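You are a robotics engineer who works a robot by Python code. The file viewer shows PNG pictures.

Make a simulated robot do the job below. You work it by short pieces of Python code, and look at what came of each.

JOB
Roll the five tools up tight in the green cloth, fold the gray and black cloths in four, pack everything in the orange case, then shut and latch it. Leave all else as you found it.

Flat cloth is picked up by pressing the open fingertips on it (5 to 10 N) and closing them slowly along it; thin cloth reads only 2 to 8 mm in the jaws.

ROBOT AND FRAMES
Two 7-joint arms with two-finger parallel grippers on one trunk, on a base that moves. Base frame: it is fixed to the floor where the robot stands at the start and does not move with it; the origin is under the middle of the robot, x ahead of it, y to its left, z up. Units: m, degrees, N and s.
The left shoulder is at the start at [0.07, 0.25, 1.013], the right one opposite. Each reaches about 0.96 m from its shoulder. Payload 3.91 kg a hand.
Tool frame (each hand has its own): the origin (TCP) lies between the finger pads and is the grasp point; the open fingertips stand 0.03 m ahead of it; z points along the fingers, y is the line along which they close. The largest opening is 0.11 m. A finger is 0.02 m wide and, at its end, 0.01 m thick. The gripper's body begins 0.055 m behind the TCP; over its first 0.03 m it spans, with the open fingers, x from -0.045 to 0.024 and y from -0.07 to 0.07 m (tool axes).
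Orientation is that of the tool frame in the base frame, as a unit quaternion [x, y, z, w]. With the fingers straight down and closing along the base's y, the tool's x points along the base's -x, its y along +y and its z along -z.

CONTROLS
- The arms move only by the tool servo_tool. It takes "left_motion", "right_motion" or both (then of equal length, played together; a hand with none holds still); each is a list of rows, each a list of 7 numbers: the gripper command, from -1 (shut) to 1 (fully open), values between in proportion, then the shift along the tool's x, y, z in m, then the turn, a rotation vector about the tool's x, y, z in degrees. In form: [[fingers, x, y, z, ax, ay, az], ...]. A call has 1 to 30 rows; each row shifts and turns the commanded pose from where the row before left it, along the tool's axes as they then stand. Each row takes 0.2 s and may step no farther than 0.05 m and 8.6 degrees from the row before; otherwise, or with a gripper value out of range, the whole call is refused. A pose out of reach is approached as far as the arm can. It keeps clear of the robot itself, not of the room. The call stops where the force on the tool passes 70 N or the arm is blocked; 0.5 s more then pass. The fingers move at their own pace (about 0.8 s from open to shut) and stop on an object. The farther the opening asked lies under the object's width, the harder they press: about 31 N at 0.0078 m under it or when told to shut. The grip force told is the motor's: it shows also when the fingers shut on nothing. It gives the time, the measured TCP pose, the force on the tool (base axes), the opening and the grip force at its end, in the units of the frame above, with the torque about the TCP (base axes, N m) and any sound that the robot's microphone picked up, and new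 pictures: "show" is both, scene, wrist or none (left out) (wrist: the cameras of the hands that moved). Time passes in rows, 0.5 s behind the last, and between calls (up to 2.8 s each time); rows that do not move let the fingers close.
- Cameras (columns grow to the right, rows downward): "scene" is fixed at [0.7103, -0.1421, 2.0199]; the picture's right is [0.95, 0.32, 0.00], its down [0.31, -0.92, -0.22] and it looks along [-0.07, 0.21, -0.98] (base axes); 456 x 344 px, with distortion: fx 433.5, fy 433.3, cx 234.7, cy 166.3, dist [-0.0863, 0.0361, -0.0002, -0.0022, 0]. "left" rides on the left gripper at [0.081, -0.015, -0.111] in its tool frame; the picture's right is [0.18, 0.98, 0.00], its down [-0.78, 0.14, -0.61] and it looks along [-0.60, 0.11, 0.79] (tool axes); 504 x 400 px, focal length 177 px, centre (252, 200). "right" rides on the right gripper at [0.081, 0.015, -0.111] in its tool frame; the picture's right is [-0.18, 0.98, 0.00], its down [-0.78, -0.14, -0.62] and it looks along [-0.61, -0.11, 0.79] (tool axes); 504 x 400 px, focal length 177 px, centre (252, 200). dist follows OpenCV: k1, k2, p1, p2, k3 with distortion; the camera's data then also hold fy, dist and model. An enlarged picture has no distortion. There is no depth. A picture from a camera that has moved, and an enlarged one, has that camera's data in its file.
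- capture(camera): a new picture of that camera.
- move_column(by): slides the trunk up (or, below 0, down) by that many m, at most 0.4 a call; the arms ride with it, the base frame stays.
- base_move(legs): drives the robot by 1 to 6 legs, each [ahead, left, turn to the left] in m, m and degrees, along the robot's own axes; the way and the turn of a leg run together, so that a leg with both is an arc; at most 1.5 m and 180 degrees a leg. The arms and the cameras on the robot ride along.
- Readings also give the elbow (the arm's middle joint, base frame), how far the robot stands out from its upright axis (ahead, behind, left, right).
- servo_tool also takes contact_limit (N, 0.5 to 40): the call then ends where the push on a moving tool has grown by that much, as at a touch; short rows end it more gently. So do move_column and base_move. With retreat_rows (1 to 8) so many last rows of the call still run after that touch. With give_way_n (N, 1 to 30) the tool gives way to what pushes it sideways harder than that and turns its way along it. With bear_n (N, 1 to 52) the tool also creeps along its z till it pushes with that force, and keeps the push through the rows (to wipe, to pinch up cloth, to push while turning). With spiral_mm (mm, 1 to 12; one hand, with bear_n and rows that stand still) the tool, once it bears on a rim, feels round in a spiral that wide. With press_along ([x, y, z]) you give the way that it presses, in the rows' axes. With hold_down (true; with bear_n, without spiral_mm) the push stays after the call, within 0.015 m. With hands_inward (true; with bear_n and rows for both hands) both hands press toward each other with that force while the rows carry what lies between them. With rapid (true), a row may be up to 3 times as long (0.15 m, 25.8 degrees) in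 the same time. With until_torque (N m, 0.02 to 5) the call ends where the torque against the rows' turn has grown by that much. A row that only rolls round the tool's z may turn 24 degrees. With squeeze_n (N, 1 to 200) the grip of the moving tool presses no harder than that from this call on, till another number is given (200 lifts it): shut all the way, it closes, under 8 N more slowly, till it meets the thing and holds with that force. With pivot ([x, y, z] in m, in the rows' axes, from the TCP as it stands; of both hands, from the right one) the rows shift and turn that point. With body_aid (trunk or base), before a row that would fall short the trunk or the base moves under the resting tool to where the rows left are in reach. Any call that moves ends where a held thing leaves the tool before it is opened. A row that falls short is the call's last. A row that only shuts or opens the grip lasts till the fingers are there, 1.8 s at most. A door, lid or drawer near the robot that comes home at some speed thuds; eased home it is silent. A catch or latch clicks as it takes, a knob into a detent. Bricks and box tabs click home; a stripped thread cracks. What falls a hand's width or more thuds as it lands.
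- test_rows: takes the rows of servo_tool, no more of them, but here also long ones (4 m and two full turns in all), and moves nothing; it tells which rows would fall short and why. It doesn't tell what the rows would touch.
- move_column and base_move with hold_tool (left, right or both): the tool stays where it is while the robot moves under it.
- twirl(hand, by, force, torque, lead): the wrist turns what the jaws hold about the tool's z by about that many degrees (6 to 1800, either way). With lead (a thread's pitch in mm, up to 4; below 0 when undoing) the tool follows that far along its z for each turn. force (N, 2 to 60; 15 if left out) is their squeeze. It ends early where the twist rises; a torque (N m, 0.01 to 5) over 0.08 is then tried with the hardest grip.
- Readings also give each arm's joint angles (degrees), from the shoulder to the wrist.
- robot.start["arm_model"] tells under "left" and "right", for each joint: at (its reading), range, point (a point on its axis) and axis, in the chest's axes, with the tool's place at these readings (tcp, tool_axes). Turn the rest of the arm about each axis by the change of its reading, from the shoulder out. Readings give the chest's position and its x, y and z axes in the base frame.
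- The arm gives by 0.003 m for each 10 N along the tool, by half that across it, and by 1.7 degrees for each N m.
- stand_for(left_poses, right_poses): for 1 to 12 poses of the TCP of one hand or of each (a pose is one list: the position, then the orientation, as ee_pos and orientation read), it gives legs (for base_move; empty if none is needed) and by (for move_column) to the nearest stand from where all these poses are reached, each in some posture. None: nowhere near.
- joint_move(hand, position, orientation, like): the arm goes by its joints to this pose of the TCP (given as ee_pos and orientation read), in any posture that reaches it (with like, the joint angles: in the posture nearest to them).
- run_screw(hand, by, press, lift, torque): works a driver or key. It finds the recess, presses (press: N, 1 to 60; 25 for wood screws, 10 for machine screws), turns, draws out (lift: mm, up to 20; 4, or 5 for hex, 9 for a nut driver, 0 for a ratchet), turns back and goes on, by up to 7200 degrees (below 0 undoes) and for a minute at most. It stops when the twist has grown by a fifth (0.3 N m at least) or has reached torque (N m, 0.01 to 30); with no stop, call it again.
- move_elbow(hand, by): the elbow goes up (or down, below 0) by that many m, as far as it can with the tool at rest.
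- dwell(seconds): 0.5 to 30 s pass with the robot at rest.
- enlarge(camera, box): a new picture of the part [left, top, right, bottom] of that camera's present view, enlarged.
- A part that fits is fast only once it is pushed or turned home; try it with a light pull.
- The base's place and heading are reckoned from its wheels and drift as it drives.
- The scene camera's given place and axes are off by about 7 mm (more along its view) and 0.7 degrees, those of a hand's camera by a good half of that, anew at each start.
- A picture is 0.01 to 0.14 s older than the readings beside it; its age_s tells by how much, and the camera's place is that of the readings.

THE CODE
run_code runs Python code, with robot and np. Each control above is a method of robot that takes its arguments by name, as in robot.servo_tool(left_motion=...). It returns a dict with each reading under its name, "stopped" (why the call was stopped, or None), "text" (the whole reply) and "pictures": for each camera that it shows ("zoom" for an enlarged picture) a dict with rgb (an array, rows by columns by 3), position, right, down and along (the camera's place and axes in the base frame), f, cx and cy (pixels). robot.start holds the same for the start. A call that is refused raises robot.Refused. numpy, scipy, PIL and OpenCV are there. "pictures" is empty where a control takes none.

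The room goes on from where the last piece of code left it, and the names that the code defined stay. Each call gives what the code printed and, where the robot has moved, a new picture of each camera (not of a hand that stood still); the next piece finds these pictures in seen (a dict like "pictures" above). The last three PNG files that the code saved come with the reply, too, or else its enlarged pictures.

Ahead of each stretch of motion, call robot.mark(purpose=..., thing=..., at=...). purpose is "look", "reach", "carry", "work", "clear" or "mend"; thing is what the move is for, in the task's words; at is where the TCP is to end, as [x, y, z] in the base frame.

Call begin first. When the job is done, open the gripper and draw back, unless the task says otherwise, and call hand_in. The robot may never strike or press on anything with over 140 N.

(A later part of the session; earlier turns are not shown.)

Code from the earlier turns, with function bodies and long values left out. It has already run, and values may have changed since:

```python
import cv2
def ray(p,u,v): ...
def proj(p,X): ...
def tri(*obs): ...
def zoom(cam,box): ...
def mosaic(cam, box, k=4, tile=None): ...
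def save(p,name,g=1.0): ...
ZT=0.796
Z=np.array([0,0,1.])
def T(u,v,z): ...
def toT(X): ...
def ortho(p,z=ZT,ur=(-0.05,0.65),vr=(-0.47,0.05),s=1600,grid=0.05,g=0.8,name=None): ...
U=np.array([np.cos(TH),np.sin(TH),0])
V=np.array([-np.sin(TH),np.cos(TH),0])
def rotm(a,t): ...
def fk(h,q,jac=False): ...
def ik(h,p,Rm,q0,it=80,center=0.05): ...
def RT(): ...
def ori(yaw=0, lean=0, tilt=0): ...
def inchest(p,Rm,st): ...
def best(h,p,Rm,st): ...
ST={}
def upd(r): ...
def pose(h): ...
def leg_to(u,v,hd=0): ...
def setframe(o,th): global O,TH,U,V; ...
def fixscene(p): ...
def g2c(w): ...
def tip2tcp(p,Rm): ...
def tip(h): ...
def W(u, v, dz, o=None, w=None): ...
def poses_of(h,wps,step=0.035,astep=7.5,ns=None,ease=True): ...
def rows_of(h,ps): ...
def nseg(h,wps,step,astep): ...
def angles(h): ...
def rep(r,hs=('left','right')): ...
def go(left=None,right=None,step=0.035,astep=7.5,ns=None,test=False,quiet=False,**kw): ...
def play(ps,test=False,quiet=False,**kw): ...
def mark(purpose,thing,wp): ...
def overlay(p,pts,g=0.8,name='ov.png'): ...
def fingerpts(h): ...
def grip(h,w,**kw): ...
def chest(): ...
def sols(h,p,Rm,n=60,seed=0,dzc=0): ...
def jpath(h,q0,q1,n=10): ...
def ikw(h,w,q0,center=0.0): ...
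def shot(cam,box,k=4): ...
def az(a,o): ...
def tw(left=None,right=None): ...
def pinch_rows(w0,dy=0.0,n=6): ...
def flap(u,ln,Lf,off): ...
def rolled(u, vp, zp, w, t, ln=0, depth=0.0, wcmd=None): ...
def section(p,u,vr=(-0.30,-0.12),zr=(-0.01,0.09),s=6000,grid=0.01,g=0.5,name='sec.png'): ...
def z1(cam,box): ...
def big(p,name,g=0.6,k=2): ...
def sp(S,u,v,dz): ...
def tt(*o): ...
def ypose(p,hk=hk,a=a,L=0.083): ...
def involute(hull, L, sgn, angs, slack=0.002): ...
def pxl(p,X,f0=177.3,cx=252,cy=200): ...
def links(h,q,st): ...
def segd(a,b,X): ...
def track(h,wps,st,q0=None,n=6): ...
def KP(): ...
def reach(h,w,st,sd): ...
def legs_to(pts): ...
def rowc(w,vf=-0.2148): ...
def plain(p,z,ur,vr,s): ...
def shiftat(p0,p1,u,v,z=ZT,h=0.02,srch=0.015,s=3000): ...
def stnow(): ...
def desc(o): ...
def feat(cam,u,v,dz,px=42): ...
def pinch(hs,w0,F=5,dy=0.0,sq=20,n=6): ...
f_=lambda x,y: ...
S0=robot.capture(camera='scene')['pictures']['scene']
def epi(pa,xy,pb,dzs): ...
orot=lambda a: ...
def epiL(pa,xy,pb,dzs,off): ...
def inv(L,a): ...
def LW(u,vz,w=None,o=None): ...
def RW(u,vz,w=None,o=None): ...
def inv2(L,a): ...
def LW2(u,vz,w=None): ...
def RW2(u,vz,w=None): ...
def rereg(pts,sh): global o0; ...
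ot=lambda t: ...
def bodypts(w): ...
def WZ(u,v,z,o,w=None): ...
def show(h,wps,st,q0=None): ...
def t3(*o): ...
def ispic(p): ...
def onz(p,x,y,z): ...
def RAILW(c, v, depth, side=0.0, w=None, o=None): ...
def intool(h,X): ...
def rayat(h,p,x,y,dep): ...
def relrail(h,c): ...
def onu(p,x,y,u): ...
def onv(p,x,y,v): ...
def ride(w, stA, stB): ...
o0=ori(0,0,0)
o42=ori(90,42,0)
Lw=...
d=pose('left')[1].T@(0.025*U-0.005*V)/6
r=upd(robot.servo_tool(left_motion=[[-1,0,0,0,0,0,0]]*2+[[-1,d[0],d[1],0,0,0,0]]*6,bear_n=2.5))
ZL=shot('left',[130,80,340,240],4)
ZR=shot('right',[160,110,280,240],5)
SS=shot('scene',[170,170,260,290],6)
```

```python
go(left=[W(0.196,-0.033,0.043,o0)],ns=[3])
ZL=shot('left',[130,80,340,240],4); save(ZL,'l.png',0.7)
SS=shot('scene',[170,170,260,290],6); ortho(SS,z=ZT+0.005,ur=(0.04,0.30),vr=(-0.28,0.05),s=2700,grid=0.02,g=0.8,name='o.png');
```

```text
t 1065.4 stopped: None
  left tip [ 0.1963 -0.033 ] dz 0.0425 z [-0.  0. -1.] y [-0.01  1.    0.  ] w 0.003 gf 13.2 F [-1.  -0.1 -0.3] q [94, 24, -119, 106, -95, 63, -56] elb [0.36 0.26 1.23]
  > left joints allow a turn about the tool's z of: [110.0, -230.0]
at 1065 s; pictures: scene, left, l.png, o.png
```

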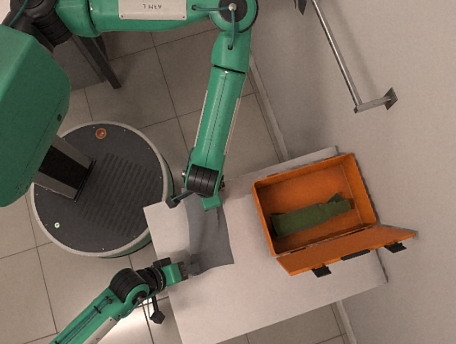

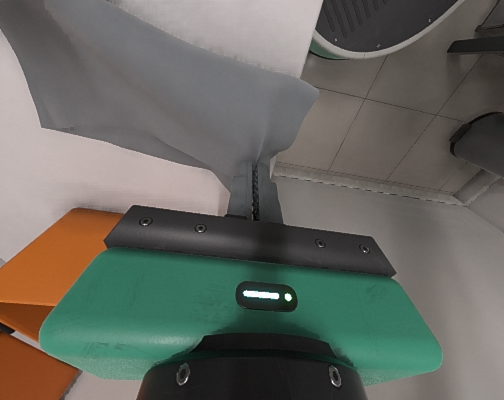

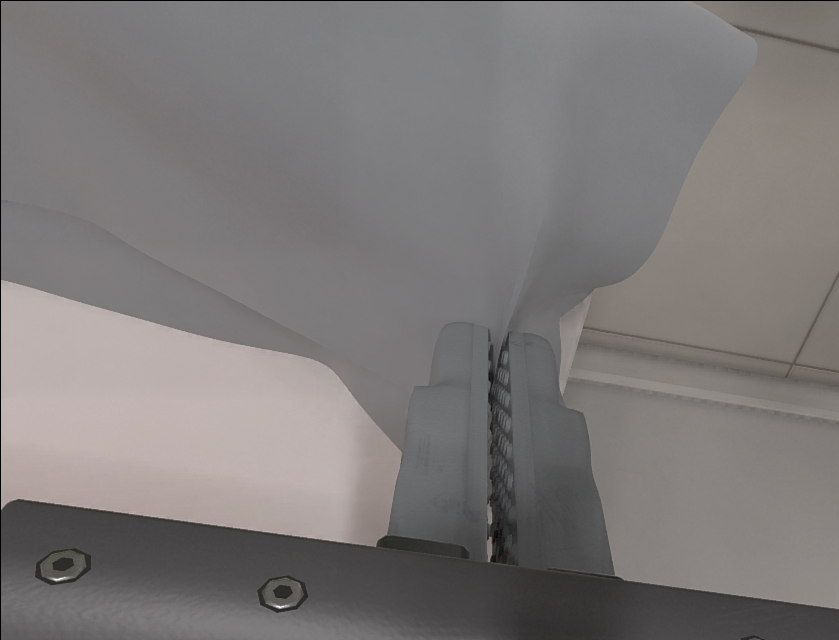

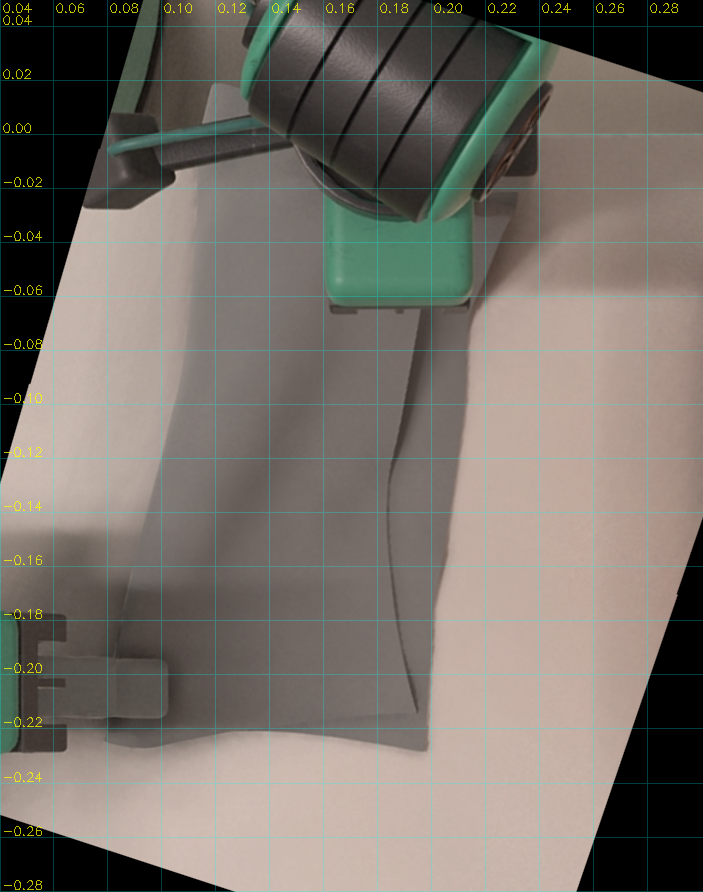

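```python
Rw=[W(0.099,-0.2105,0.0185,o42,0.021),W(0.068,-0.2105,0.036,o42,0.021),W(0.02,-0.27,0.10,ori(90,32,0),0.031),W(-0.01,-0.36,0.15,ori(90,25,0),0.031)]
r=tw(None,Rw)
if 'every row' in r['text']:
    mark('clear','gray cloth',Rw[-1]); go(right=Rw,ns=[3,2,3,3])
    wl=W(0.176,-0.017,0.0115,o0)
    mark('work','gray cloth',wl)
    go(left=[W(0.184,-0.024,0.028,o0),wl],ns=[2,3],quiet=True)
    Lw=[W(0.176,-0.0165,0.0115,o0,0.022),W(0.174,-0.014,0.035,o0,0.03),W(0.158,0.03,0.055,ori(0,0,-25),0.04),W(0.148,0.05,0.04,ori(0,0,-50),0.045)]
    r=tw(Lw,None)
    if 'every row' in r['text']:
        mark('reach','gray cloth',Lw[-1]); go(left=Lw,ns=[3,2,4,4])
    ZL=shot('left',[100,40,380,240],3); save(ZL,'l.png',0.7)
    ZR=shot('right',[100,80,380,240],3); save(ZR,'r.png',0.7)
    SS=shot('scene',[150,170,270,310],6); ortho(SS,z=ZT+0.005,ur=(-0.01,0.30),vr=(-0.28,0.05),s=2700,grid=0.02,g=0.8,name='o.png')
```

```text
every row is in reach
t 1068.6 stopped: None
  right tip [-0.0097 -0.3589] dz 0.1502 z [ 0.42 -0.   -0.91] y [-0.91 -0.   -0.42] w 0.0309 gf 0.0 F [ 0.5  0.6 -0.5] q [74, 71, -81, 117, 79, -61, -83] elb [-0.47 -0.37  1.18]
  > right joints allow a turn about the tool's z of: [250.0, -90.0]
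every row is in reach
t 1074.9 stopped: None
  left tip [0.1477 0.0502] dz 0.0393 z [ 0.   -0.77 -0.64] y [-0.    0.64 -0.77] w 0.0438 gf 0.0 F [-0.4  0.6  0. ] q [28, 58, -72, 135, -164, 42, -54] elb [0.28 0.56 1.02]
  > left joints allow a turn about the tool's z of: [120.0, -280.0]
at 1075 s; pictures: scene, right, left, l.png, r.png, o.png
```

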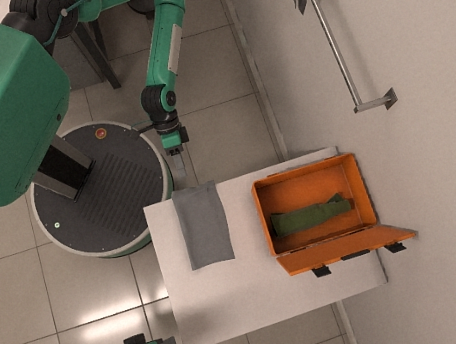

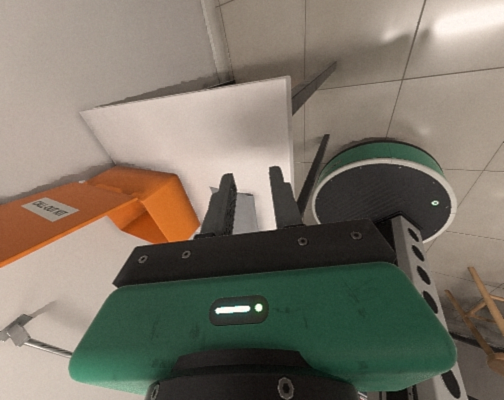

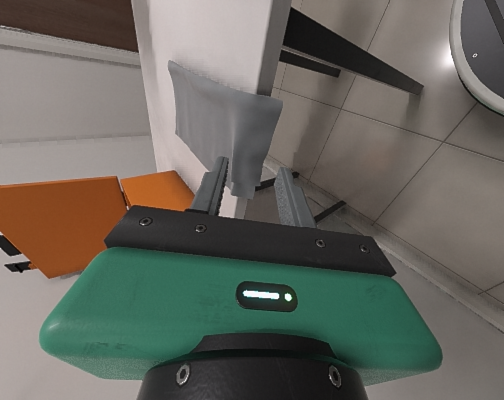

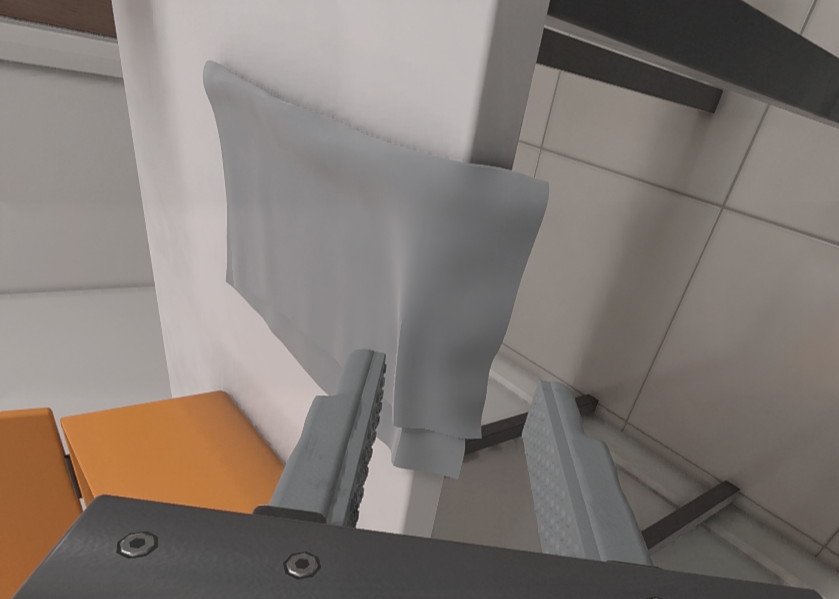

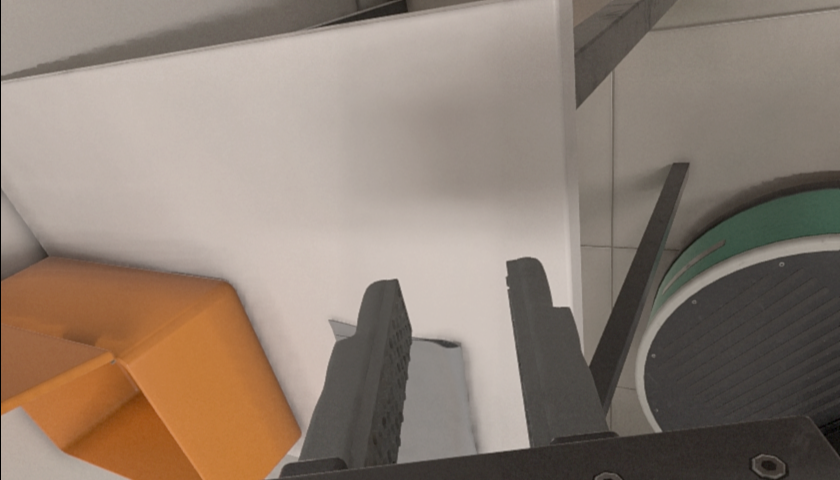

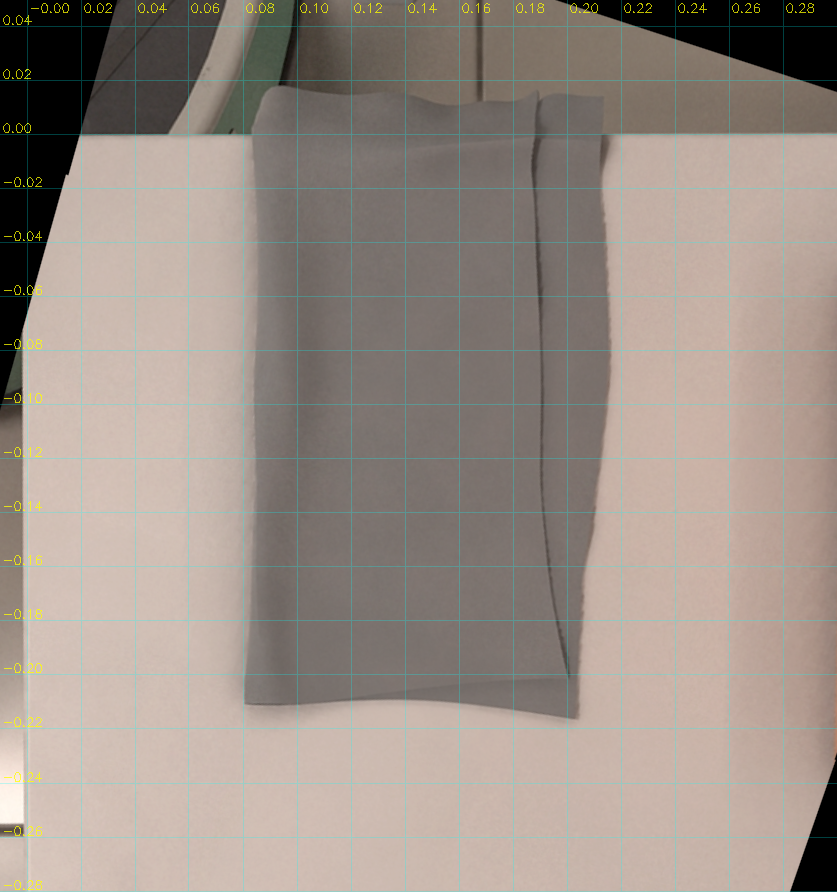

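```python
def atu(p,x,y,u): return onu(p,x,y,u)-[0,0,ZT]
print('fold corner',atu(ZL,548,183,0.093),'top corner',atu(ZL,480,438,0.194),'bottom corner',atu(ZL,457,477,0.218))
for xy in [(520,270),(502,335),(490,370)]:
    print(xy,[atu(ZL,*xy,u).round(4).tolist() for u in (0.12,0.14,0.16)])
print('table edge',atu(ZL,470,160,0.087),atu(ZL,498,0,0.04))
print('table edge on z',onz(ZL,470,160,ZT+0.008),onz(ZL,498,0,ZT+0.008),onz(ZL,404,520,ZT+0.008),'lower edge',onv(ZL,513,165,-0.006),onv(ZL,436,520,-0.006))
section(ZL,0.147,vr=(-0.06,0.07),zr=(-0.04,0.07),g=0.7,name='sec.png')
```

```text
fold corner [0.093  0.0374 0.007 ] top corner [ 0.194   0.0283 -0.0027] bottom corner [0.218  0.0237 0.0006]
(520, 270) [[0.12, 0.0331, 0.0046], [0.14, -0.0096, -0.0461], [0.16, -0.0523, -0.0968]]
(502, 335) [[0.12, 0.0674, 0.0458], [0.14, 0.0375, 0.0106], [0.16, 0.0076, -0.0247]]
(490, 370) [[0.12, 0.0795, 0.0611], [0.14, 0.0541, 0.0316], [0.16, 0.0287, 0.0021]]
table edge [0.087  0.0442 0.0449] [ 0.04   -0.1891 -0.1707]
table edge on z [0.0949 0.0043 0.804 ] [0.0553 0.0044 0.804 ] [0.2613 0.0015 0.804 ] lower edge [ 0.0977 -0.006   0.7728] [ 0.2838 -0.006   0.7724]
at 1075 s; pictures: sec.png
```

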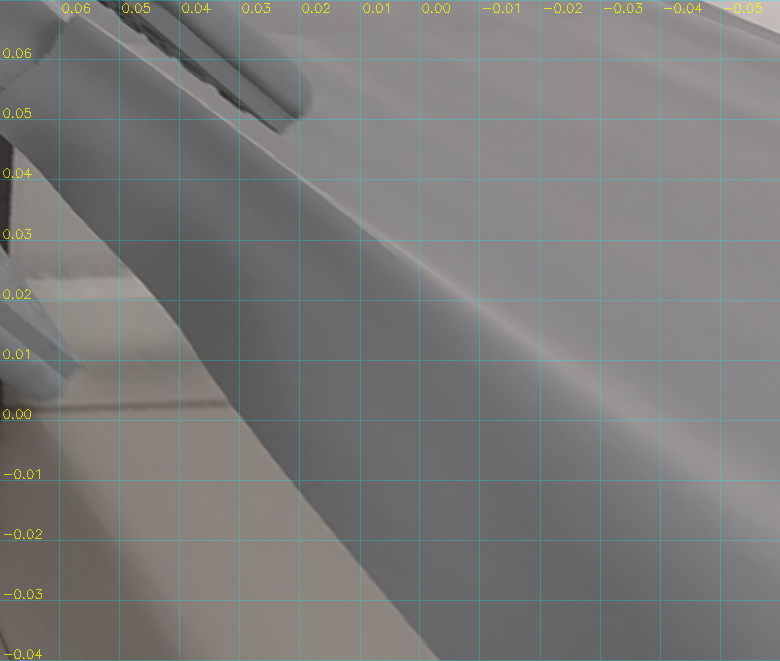

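```python
def drawtips(h,p,name,g=0.7):
    P,Rm=pose(h); w=ST[h+'_gripper_width']; im=(255*(p['rgb']/255.)**g).astype(np.uint8).copy()
    for s in(-1,1):
        pts=[P+Rm@np.array([x,s*(w/2+y),0.03]) for x,y in((-0.01,0),(0.01,0),(0.01,0.01),(-0.01,0.01))]
        cv2.polylines(im,[proj(p,pts).round().astype(np.int32)],True,(255,0,0),1)
    pts=[T(u,0.0,ZT) for u in(0.0,0.3)]; cv2.polylines(im,[proj(p,pts).round().astype(np.int32)],False,(0,255,0),1)
    save(im,name)
x,y=proj(S0,pose('left')[0])[0]
Sz=z1('scene',[x-38,y-15,x+38,y+43]); drawtips('left',Sz,'s.png')
```

```text
at 1075 s; pictures: s.png
```

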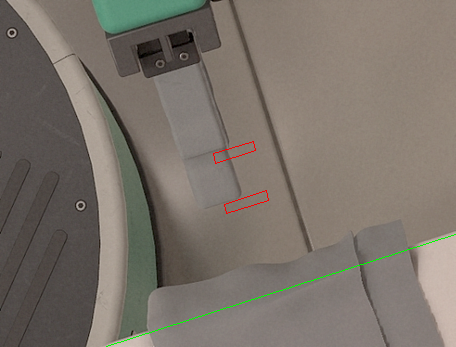

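```python
def shifted(p,du,dv,dz=0):
    q=dict(p); q['position']=np.array(p['position'])+du*U+dv*V+dz*Z; return q
Szs=shifted(Sz,0.011,-0.0036)
for nm,a,b in [('fold',(152,291),(548,185)),('top',(352,231),(480,438)),('bottom',(401,220),(457,477))]:
    X,e=t3((Szs,*a),(ZL,*b)); print(nm,X-[0,0,ZT],e)
# edge points between: intersect scene rays with the left camera's edge curve
edge=np.array([(548,183),(535,225),(520,270),(508,310),(502,340),(492,365),(484,405),(480,438)],float)
for a in [(200,279),(250,265),(290,262),(325,248)]:
    best=min(((t3((Szs,*a),(ZL,*(edge[i]*(1-s)+edge[i+1]*s)))) for i in range(len(edge)-1) for s in np.linspace(0,1,8)),key=lambda t:t[1][0]+abs(t[0][2]-ZT+0.005)*0.02)
    print(a,best[0]-[0,0,ZT],best[1])
```

```text
fold [ 0.0989  0.0182 -0.0166] [0.0006 0.0006]
top [ 0.2023  0.0176 -0.0141] [0.0023 0.0023]
bottom [ 0.2263  0.0142 -0.0087] [0.0021 0.0021]
(200, 279) [ 0.1232  0.0166 -0.0157] [0.0001 0.0001]
(250, 265) [ 0.1488  0.0158 -0.0151] [0.0004 0.0004]
(290, 262) [ 0.1674  0.0118 -0.0187] [0.0002 0.0002]
(325, 248) [ 0.1853  0.0127 -0.0182] [0.0003 0.0003]
at 1075 s; pictures: none, as the robot has not moved
```

```python
for t in (-60,-70,-80):
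    o=ori(0,0,t)
    Lw=[W(0.152,0.045,0.0,o,0.045),W(0.152,0.006,-0.008,o,0.045)]
    print(t); tw(Lw,None); q=show('left',Lw,stnow())
o=ori(0,0,-75)
Lw=[W(0.152,0.045,0.0,o,0.045),W(0.152,0.006,-0.008,o,0.045),W(0.152,-0.0,0.04,ori(0,0,-60)),W(0.152,-0.04,0.085,ori(0,0,-40)),W(0.152,-0.10,0.10,ori(0,0,-18)),W(0.152,-0.16,0.07,ori(0,0,5)),W(0.15,-0.195,0.02,ori(0,0,22))]
tw(Lw,None); show('left',Lw,stnow());
```

```text
-60
every row is in reach
   left ([-11, 41, -32, 126, -146, 33, -98], np.float64(0.0), [0.11, 0.6, 0.91], [0.15, 0.24, 0.91], np.float64(0.508))
   left ([-8, 33, -32, 122, -145, 37, -103], np.float64(0.0), [0.09, 0.56, 0.88], [0.15, 0.2, 0.9], np.float64(0.471))
-70
every row is in reach
   left ([-14, 42, -32, 122, -135, 17, -111], np.float64(0.0), [0.1, 0.62, 0.91], [0.15, 0.25, 0.87], np.float64(0.525))
   left ([-10, 34, -32, 119, -135, 22, -115], np.float64(0.0), [0.09, 0.58, 0.88], [0.15, 0.21, 0.86], np.float64(0.488))
-80
every row is in reach
   left ([-6, 49, -46, 117, -123, -5, -119], np.float64(0.0), [0.16, 0.62, 0.94], [0.15, 0.26, 0.83], np.float64(0.538))
   left ([-3, 42, -46, 114, -119, 0, -124], np.float64(0.0), [0.14, 0.58, 0.91], [0.15, 0.22, 0.83], np.float64(0.503))
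every row is in reach
   left ([-12, 45, -37, 120, -129, 7, -116], np.float64(0.0), [0.12, 0.62, 0.93], [0.15, 0.26, 0.85], np.float64(0.532))
   left ([-9, 37, -36, 116, -128, 12, -120], np.float64(0.0), [0.11, 0.58, 0.89], [0.15, 0.22, 0.84], np.float64(0.496))
   left ([-5, 32, -30, 128, -146, 45, -99], np.float64(0.0), [0.1, 0.55, 0.87], [0.15, 0.19, 0.95], np.float64(0.466))
   left ([35, 38, -59, 129, -144, 70, -67], np.float64(0.0), [0.28, 0.44, 0.95], [0.15, 0.1, 1.05], np.float64(0.399))
   left ([74, 27, -89, 112, -117, 75, -53], np.float64(0.0), [0.35, 0.28, 1.11], [0.15, -0.03, 1.11], np.float64(0.29))
   left ([84, 7, -102, 83, -92, 81, -63], np.float64(0.0), [0.3, 0.15, 1.17], [0.15, -0.18, 1.09], np.float64(0.18))
   left ([78, -10, -105, 52, -86, 94, -77], np.float64(0.0), [0.21, 0.07, 1.13], [0.15, -0.28, 1.02], np.float64(0.147))
at 1075 s; pictures: scene
```

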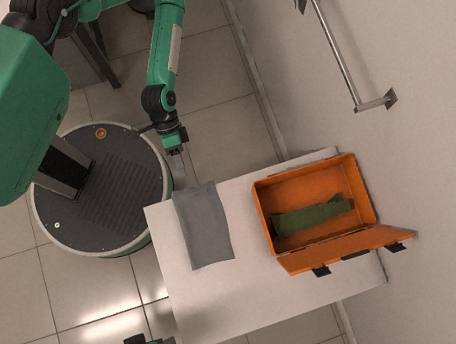

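```python
oE=ori(0,0,-70)
wl=W(0.152,0.022,0.004,oE,0.05)
mark('reach','gray cloth',W(0.152,-0.0065,-0.0045,oE))
go(left=[wl],ns=[4])
Zl=z1('left',[200,85,330,225]); save(Zl,'l.png',0.7)
Sz=z1('scene',[x-38,y-15,x+38,y+43]); drawtips('left',Sz,'s.png')
section(Zl,0.152,vr=(-0.05,0.07),zr=(-0.05,0.05),g=0.7,name='sec.png')
```

```text
t 1076.1 stopped: None
  left tip [0.152  0.0216] dz 0.0039 z [-0.01 -0.94 -0.34] y [ 0.    0.34 -0.94] w 0.0498 gf 0.1 F [-0.1  0.8  0.1] q [-2, 46, -45, 122, -162, 15, -78] elb [0.16 0.6  0.93]
  > left joints allow a turn about the tool's z of: [90.0, -240.0]
at 1076 s; pictures: scene, left, l.png, s.png, sec.png
```

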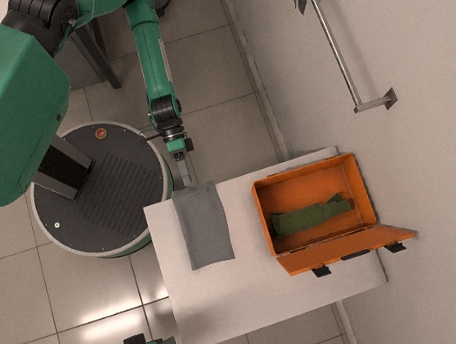

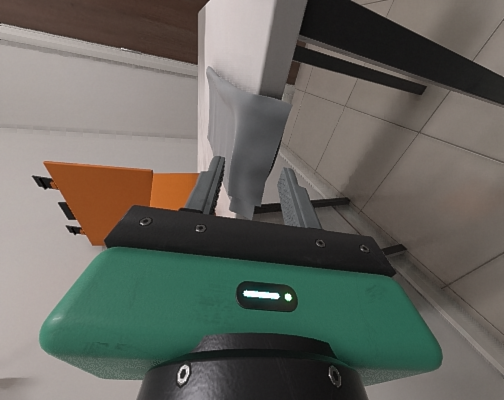

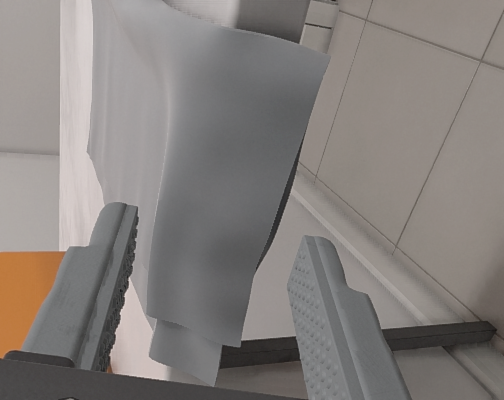

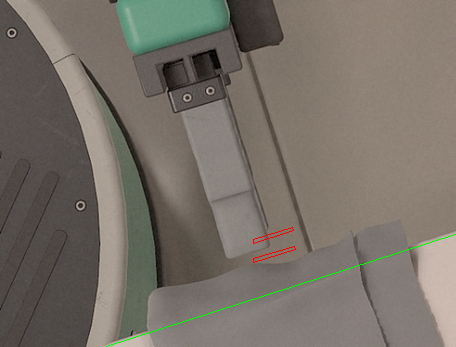

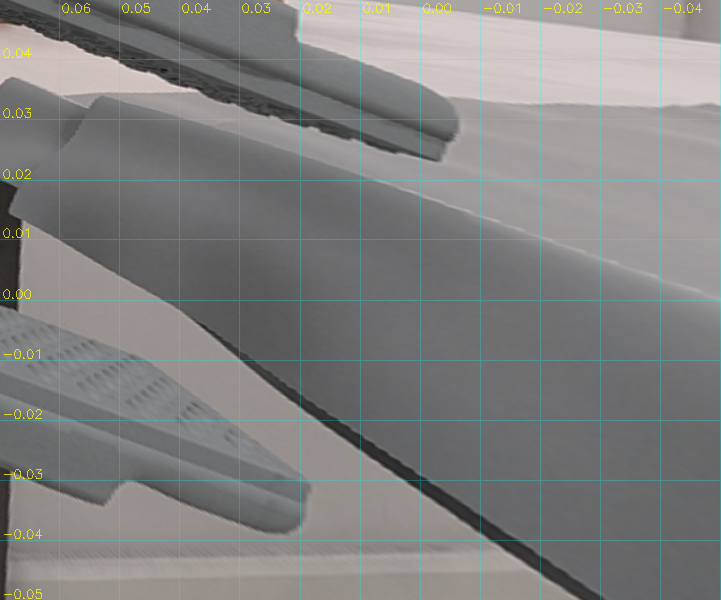

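```python
def lowtip(u,v,z,w,o=None):
    o=oE if o is None else o
    X=T(u,v,ZT+z)-w/2*o[:,1]
    return (X-0.03*o[:,2],o,w)
Lw=[lowtip(0.152,0.024,-0.028,0.055),lowtip(0.152,0.003,-0.034,0.055),lowtip(0.152,0.003,-0.02,0.04),lowtip(0.152,0.005,-0.008,0.024),lowtip(0.152,0.003,0.001,0.012),lowtip(0.152,0.0,0.005,0.0)]
go(left=Lw,ns=[2,3,2,2,2,2],squeeze_n=15,quiet=True)
grip('left',0.0,squeeze_n=15)
Zl=z1('left',[200,85,330,225]); save(Zl,'l.png',0.7)
Sz=z1('scene',[x-38,y-5,x+38,y+53]); save(Sz,'s.png',0.7)
```

```text
t 1080.1 stopped: None
  left tip [ 0.1517 -0.0002] dz 0.0051 z [ 0.01 -0.94 -0.35] y [-0.    0.35 -0.94] w 0.003 gf 15.3 F [-0.2  0.9  0.6] q [-6, 37, -36, 120, -145, 21, -101] elb [0.11 0.58 0.89]
  > left joints allow a turn about the tool's z of: [90.0, -180.0]
at 1080 s; pictures: scene, left, l.png, s.png
```

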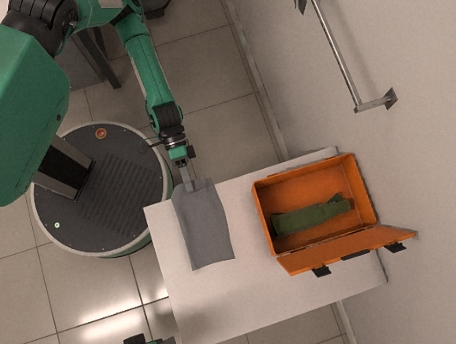

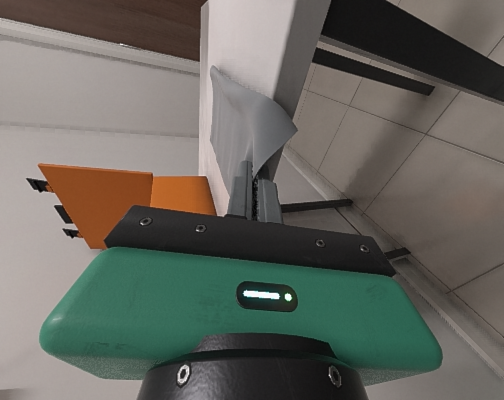

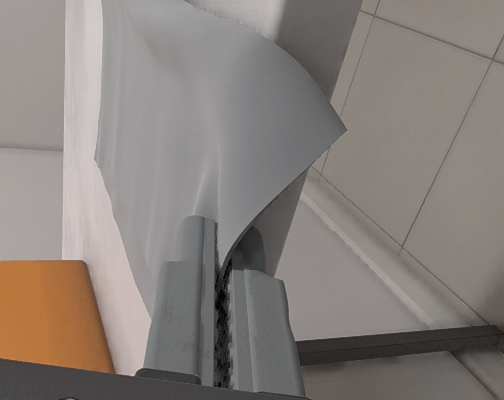

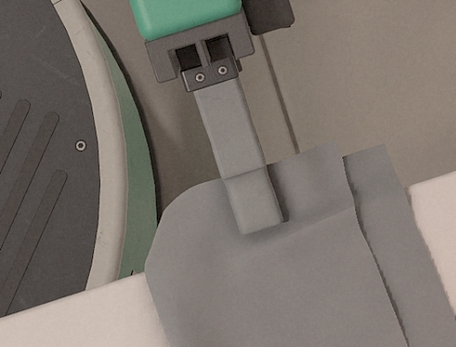

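```python
Lw=[W(0.152,-0.012,0.04,ori(0,0,-58)),W(0.151,-0.045,0.082,ori(0,0,-38)),W(0.150,-0.095,0.102,ori(0,0,-15)),W(0.149,-0.145,0.086,ori(0,0,6)),W(0.148,-0.175,0.055,ori(0,0,20))]
r=tw(Lw+[W(0.148,-0.2,0.025,ori(0,0,28))],None)
if 'every row' in r['text']:
    mark('work','gray cloth',W(0.148,-0.195,0.025,ori(0,0,28)))
    go(left=Lw,ns=[2,3,3,3,3])
    ZL=shot('left',[140,60,420,240],3); save(ZL,'l.png',0.7)
    ZR=shot('right',[170,130,340,240],4); save(ZR,'r.png',0.7)
    SS=shot('scene',[150,170,270,310],6); ortho(SS,z=ZT+0.005,ur=(-0.01,0.30),vr=(-0.28,0.05),s=2700,grid=0.02,g=0.8,name='o.png')
```

```text
every row is in reach
t 1083.5 stopped: None
  left tip [ 0.1488 -0.1747] dz 0.0564 z [ 0.01  0.34 -0.94] y [0.   0.94 0.34] w 0.003 gf 15.8 F [-0.7  0.4 -0.2] q [67, -4, -78, 65, -112, 110, -73] elb [0.23 0.12 1.06]
  > left joints allow a turn about the tool's z of: [100.0, -240.0]
at 1084 s; pictures: scene, left, l.png, r.png, o.png
```

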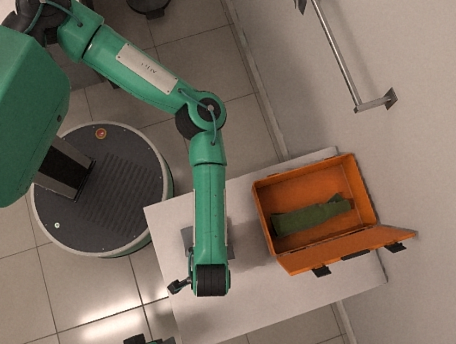

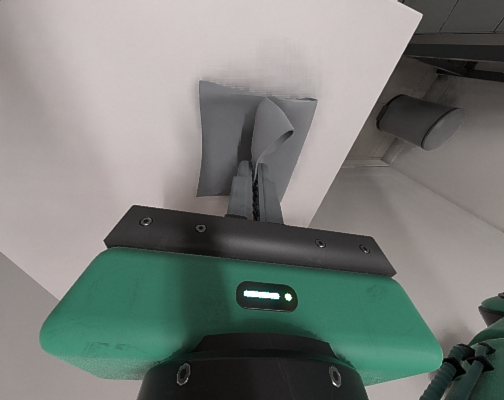

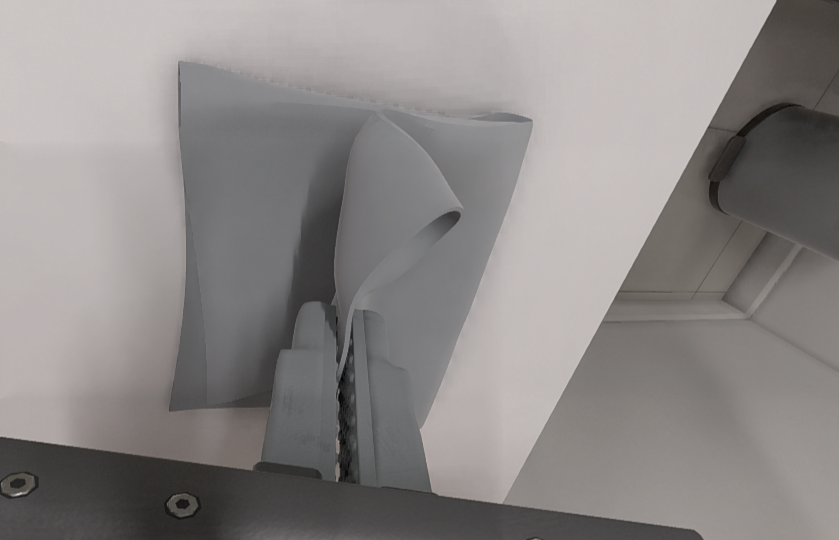

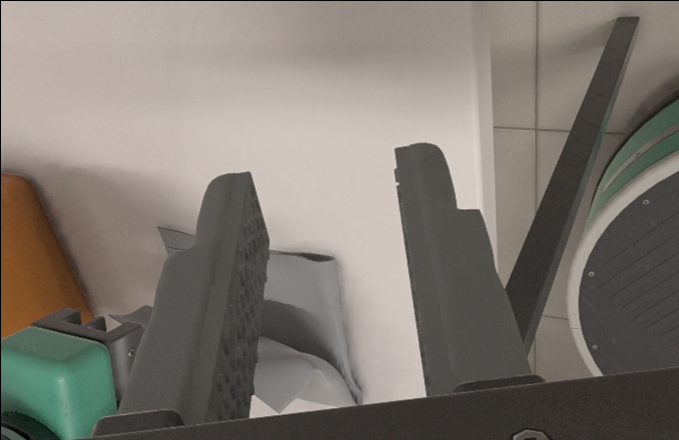

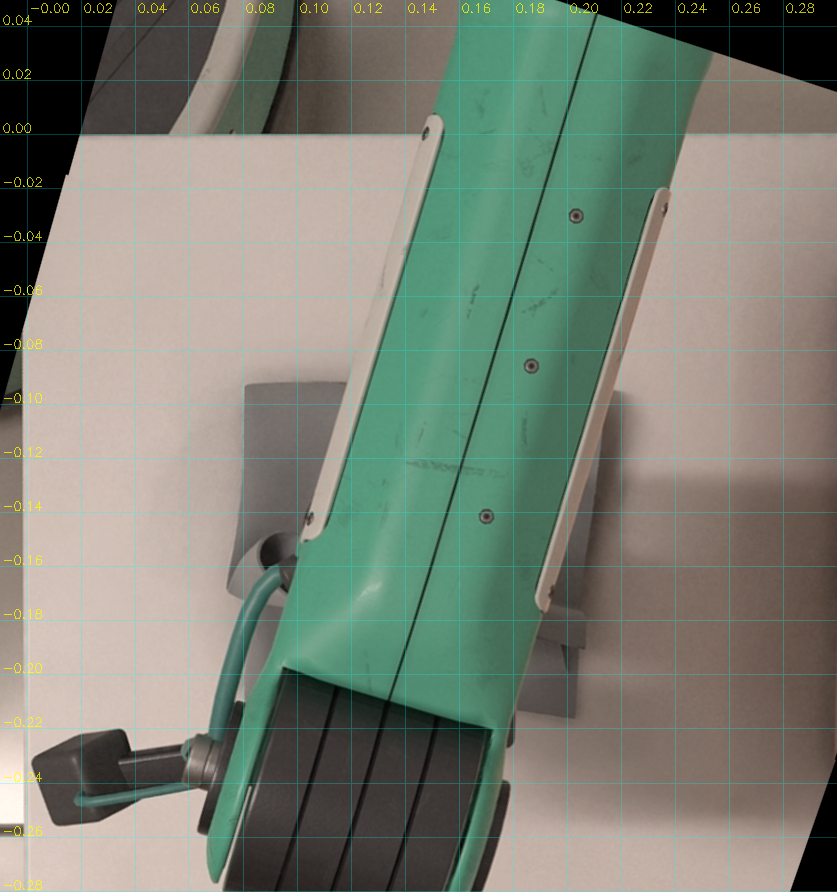

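```python
for t in (40,35,30):
    Lw=[W(0.149,-0.192,0.036,ori(0,0,20+(t-20)*0.6)),W(0.149,-0.2,0.023,ori(0,0,t))]
    r=tw(Lw+[W(0.149,-0.225,0.035,ori(0,0,t))],None)
    if 'every row' in r['text']: break
print(t)
go(left=Lw,ns=[2,2])
ZL=shot('left',[140,60,420,240],3); save(ZL,'l.png',0.7)
ZR=shot('right',[170,130,340,240],4); save(ZR,'r.png',0.7)
ortho(ZL,z=ZT+0.013,ur=(0.04,0.26),vr=(-0.26,-0.06),s=4000,grid=0.01,g=0.8,name='o.png');
```

```text
left hand would fall short: row 2, 3 (row 2: joint 2 at its end (1 is at the shoulder); short by 0.01 m and 4.0 degrees; no clear posture reaches the last pose from here; it does with the base 0.071 m ahead and -0.071 to the left; it does with the tool turned by [-24.0, -18.0, 0.0] degrees about the base axes; with body_aid the robot looks for a place from which the rows are in reach)
left hand would fall short: row 3 (row 3: joint 2 at its end (1 is at the shoulder); short by 0.027 m and 0.0 degrees; no clear posture reaches the last pose from here; it does with the base 0.1 m ahead and 0.0 to the left; it does with the tool turned by [-24.0, -18.0, 0.0] degrees about the base axes; with body_aid the robot looks for a place from which the rows are in reach)
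left hand would fall short: row 3 (row 3: joint 2 at its end (1 is at the shoulder); short by 0.005 m and 0.0 degrees; the last pose is in reach with the trunk moved by -0.05 m; with body_aid the robot looks for a place from which the rows are in reach)
30
t 1085.8 stopped: None
  left tip [ 0.1484 -0.2001] dz 0.0228 z [-0.    0.5  -0.86] y [-0.    0.86  0.5 ] w 0.003 gf 15.0 F [-0.8  0.2 -0.2] q [70, -16, -89, 38, -104, 109, -83] elb [0.17 0.06 1.09]
  > left joints allow a turn about the tool's z of: [80.0, -260.0]
at 1086 s; pictures: scene, left, l.png, r.png, o.png
```

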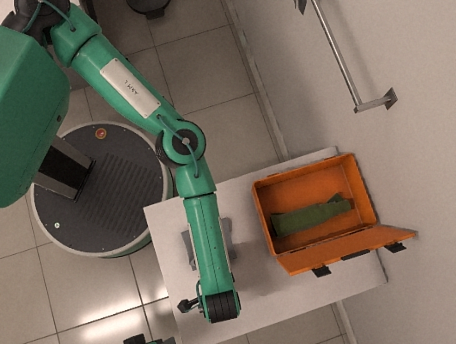

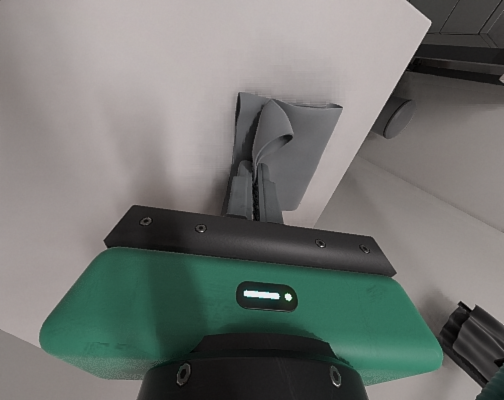

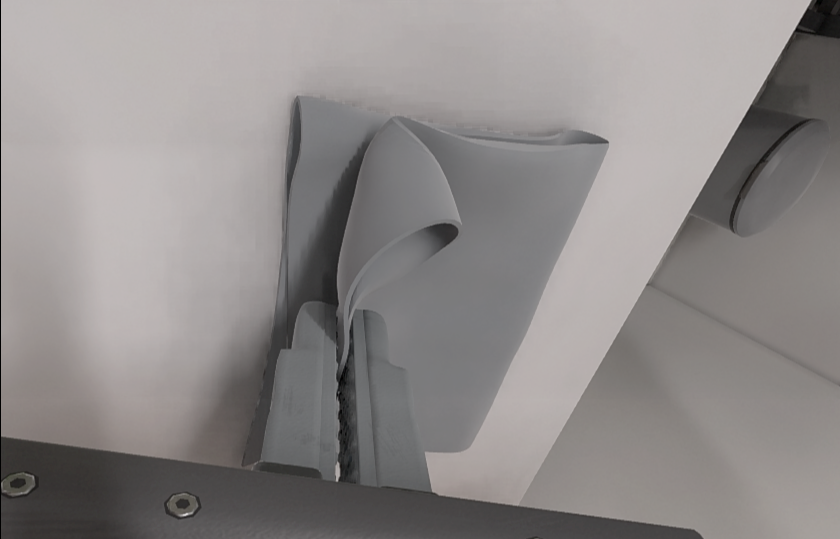

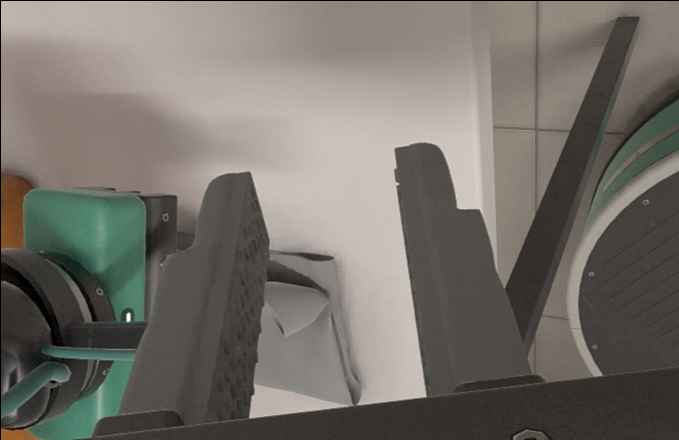

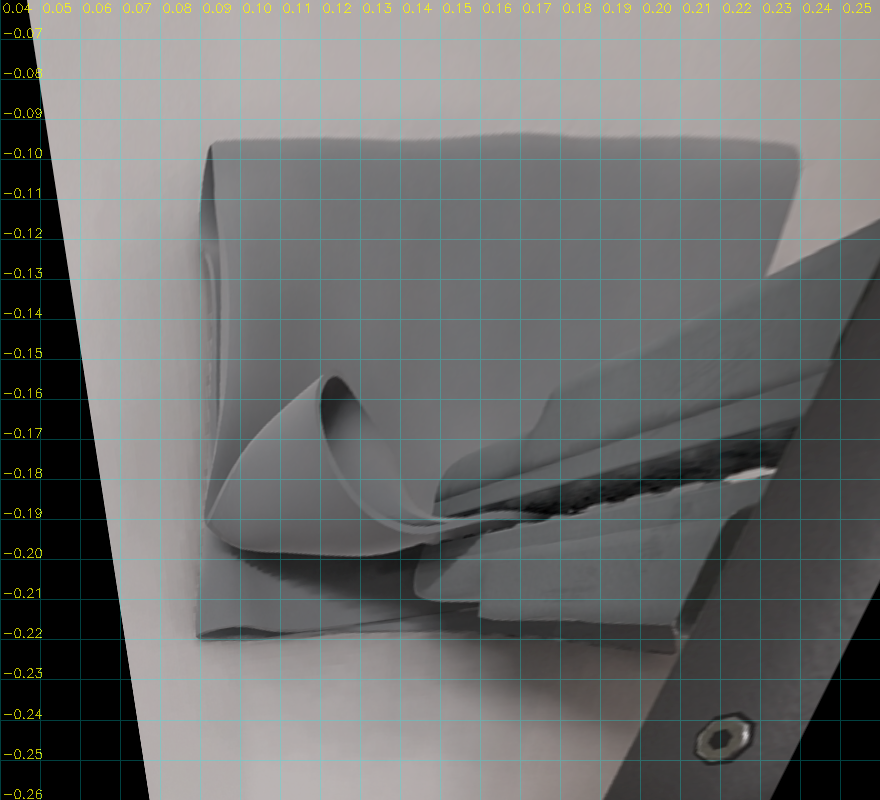

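```python
Lw=[W(0.1485,-0.199,0.026,ori(0,0,27),0.016),W(0.1485,-0.226,0.024,ori(0,0,12),0.016),W(0.143,-0.225,0.06,ori(0,0,6),0.016),W(0.12,-0.16,0.075,o0,0.0)]
r=tw(Lw,None)
if 'every row' in r['text']:
    mark('clear','gray cloth',Lw[-1]); go(left=Lw,ns=[3,3,2,3])
    ZL=shot('left',[140,60,420,240],3); save(ZL,'l.png',0.7)
    ZR=shot('right',[170,130,340,240],4); save(ZR,'r.png',0.7)
    ortho(ZL,z=ZT+0.013,ur=(0.04,0.26),vr=(-0.26,-0.06),s=4000,grid=0.01,g=0.8,name='o.png')
```

```text
every row is in reach
t 1089.2 stopped: None
  left tip [ 0.1209 -0.1592] dz 0.0752 z [ 0.  0. -1.] y [0. 1. 0.] w 0.0 gf 2.4 F [-0.6  0.6 -0.2] q [69, 8, -83, 90, -111, 94, -60] elb [0.29 0.17 1.08]
  > left joints allow a turn about the tool's z of: [110.0, -240.0]
at 1089 s; pictures: scene, left, l.png, r.png, o.png
```

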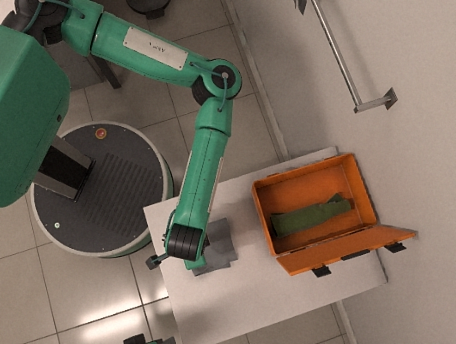

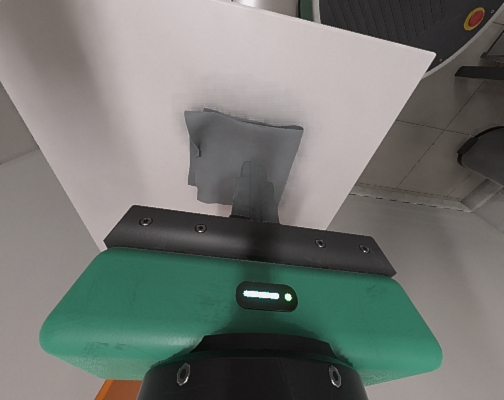

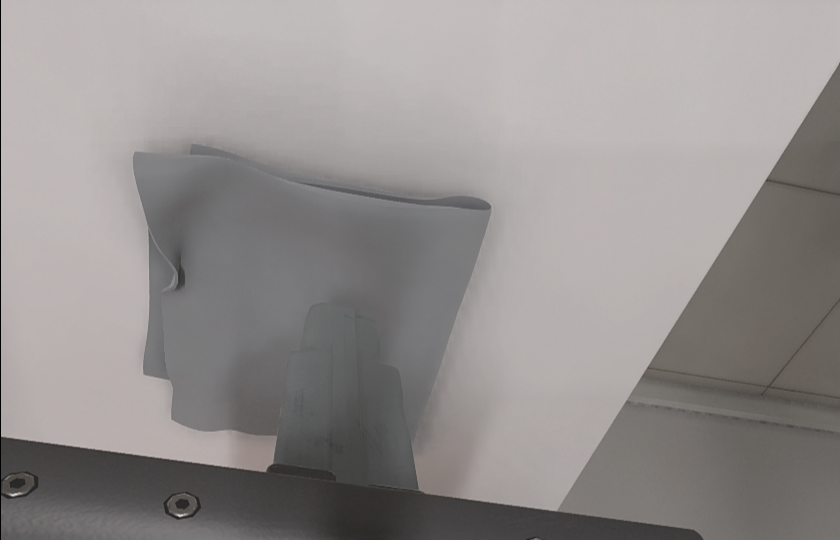

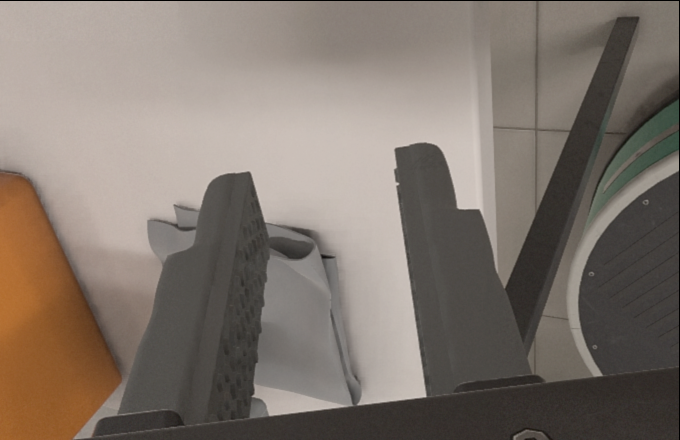

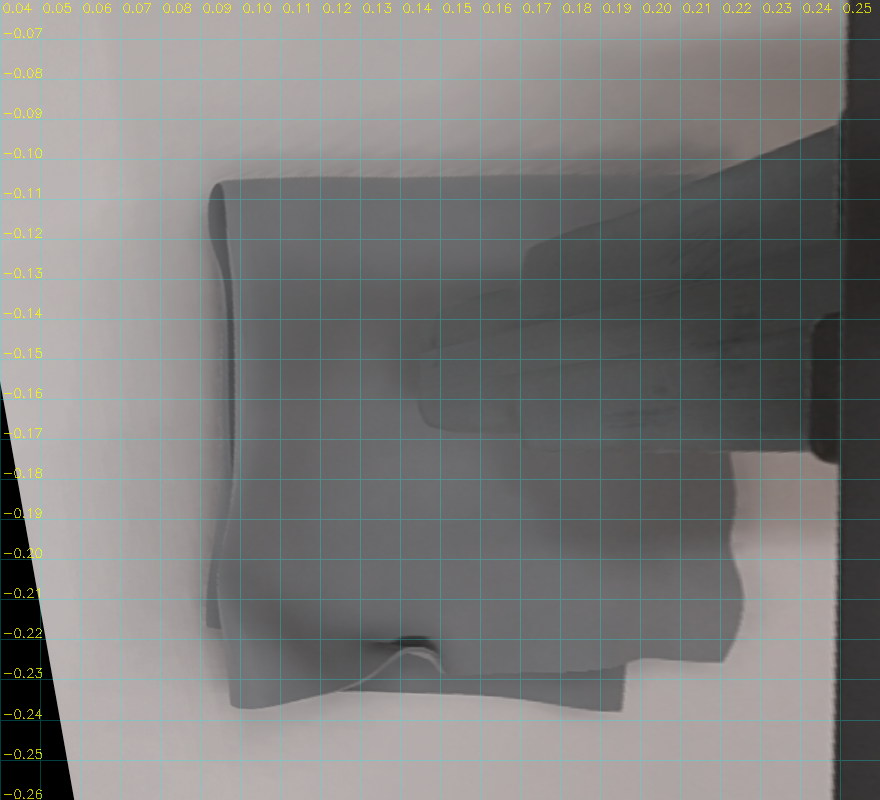

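```python
mark('reach','gray cloth',W(0.157,-0.145,0.012,o0))
go(left=[W(0.15,-0.147,0.045,o0,0.0),W(0.157,-0.145,0.019,o0,0.0)],ns=[2,2],quiet=True)
r=go(left=[W(0.157,-0.145,0.005,o0,0.0)],ns=[4],contact_limit=3)
mark('work','gray cloth',W(0.157,-0.024,0.012,o0))
d=pose('left')[1].T@(0.121*V)/10
r=upd(robot.servo_tool(left_motion=[[-1,0,0,0,0,0,0]]*2+[[-1,d[0],d[1],d[2],0,0,0]]*10,bear_n=3)); rep(r,['left'])
ZL=shot('left',[60,60,360,240],3); save(ZL,'l.png',0.7)
ortho(ZL,z=ZT+0.013,ur=(0.04,0.26),vr=(-0.15,0.05),s=4000,grid=0.01,g=0.8,name='o.png');
```

```text
t 1092.0 stopped: stopped in row 4 (left hand): the force on the tool changed by as much as was asked; the commanded pose now lies on the row's line, as far along as the tool got
  left tip [ 0.157  -0.1457] dz 0.0098 z [-0.   -0.01 -1.  ] y [-0.    1.   -0.01] w 0.0 gf 2.3 F [-0.1  0.7  0.9] q [65, 12, -86, 87, -114, 87, -65] elb [0.29 0.2  1.05]
  > left joints allow a turn about the tool's z of: [110.0, -260.0]
  > stopped in row 4 (left hand): the force on the tool changed by as much as was asked; the commanded pose now lies on the row's line, as far along as the tool got
t 1094.8 stopped: None
  left tip [ 0.1572 -0.024 ] dz 0.0093 z [ 0.   -0.01 -1.  ] y [-0.    1.   -0.01] w 0.0 gf 2.8 F [-0.7 -0.4  2.8] q [62, 27, -88, 109, -117, 88, -58] elb [0.33 0.3  1.05]
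  > left joints allow a turn about the tool's z of: [120.0, -250.0]
at 1095 s; pictures: scene, left, l.png, o.png
```

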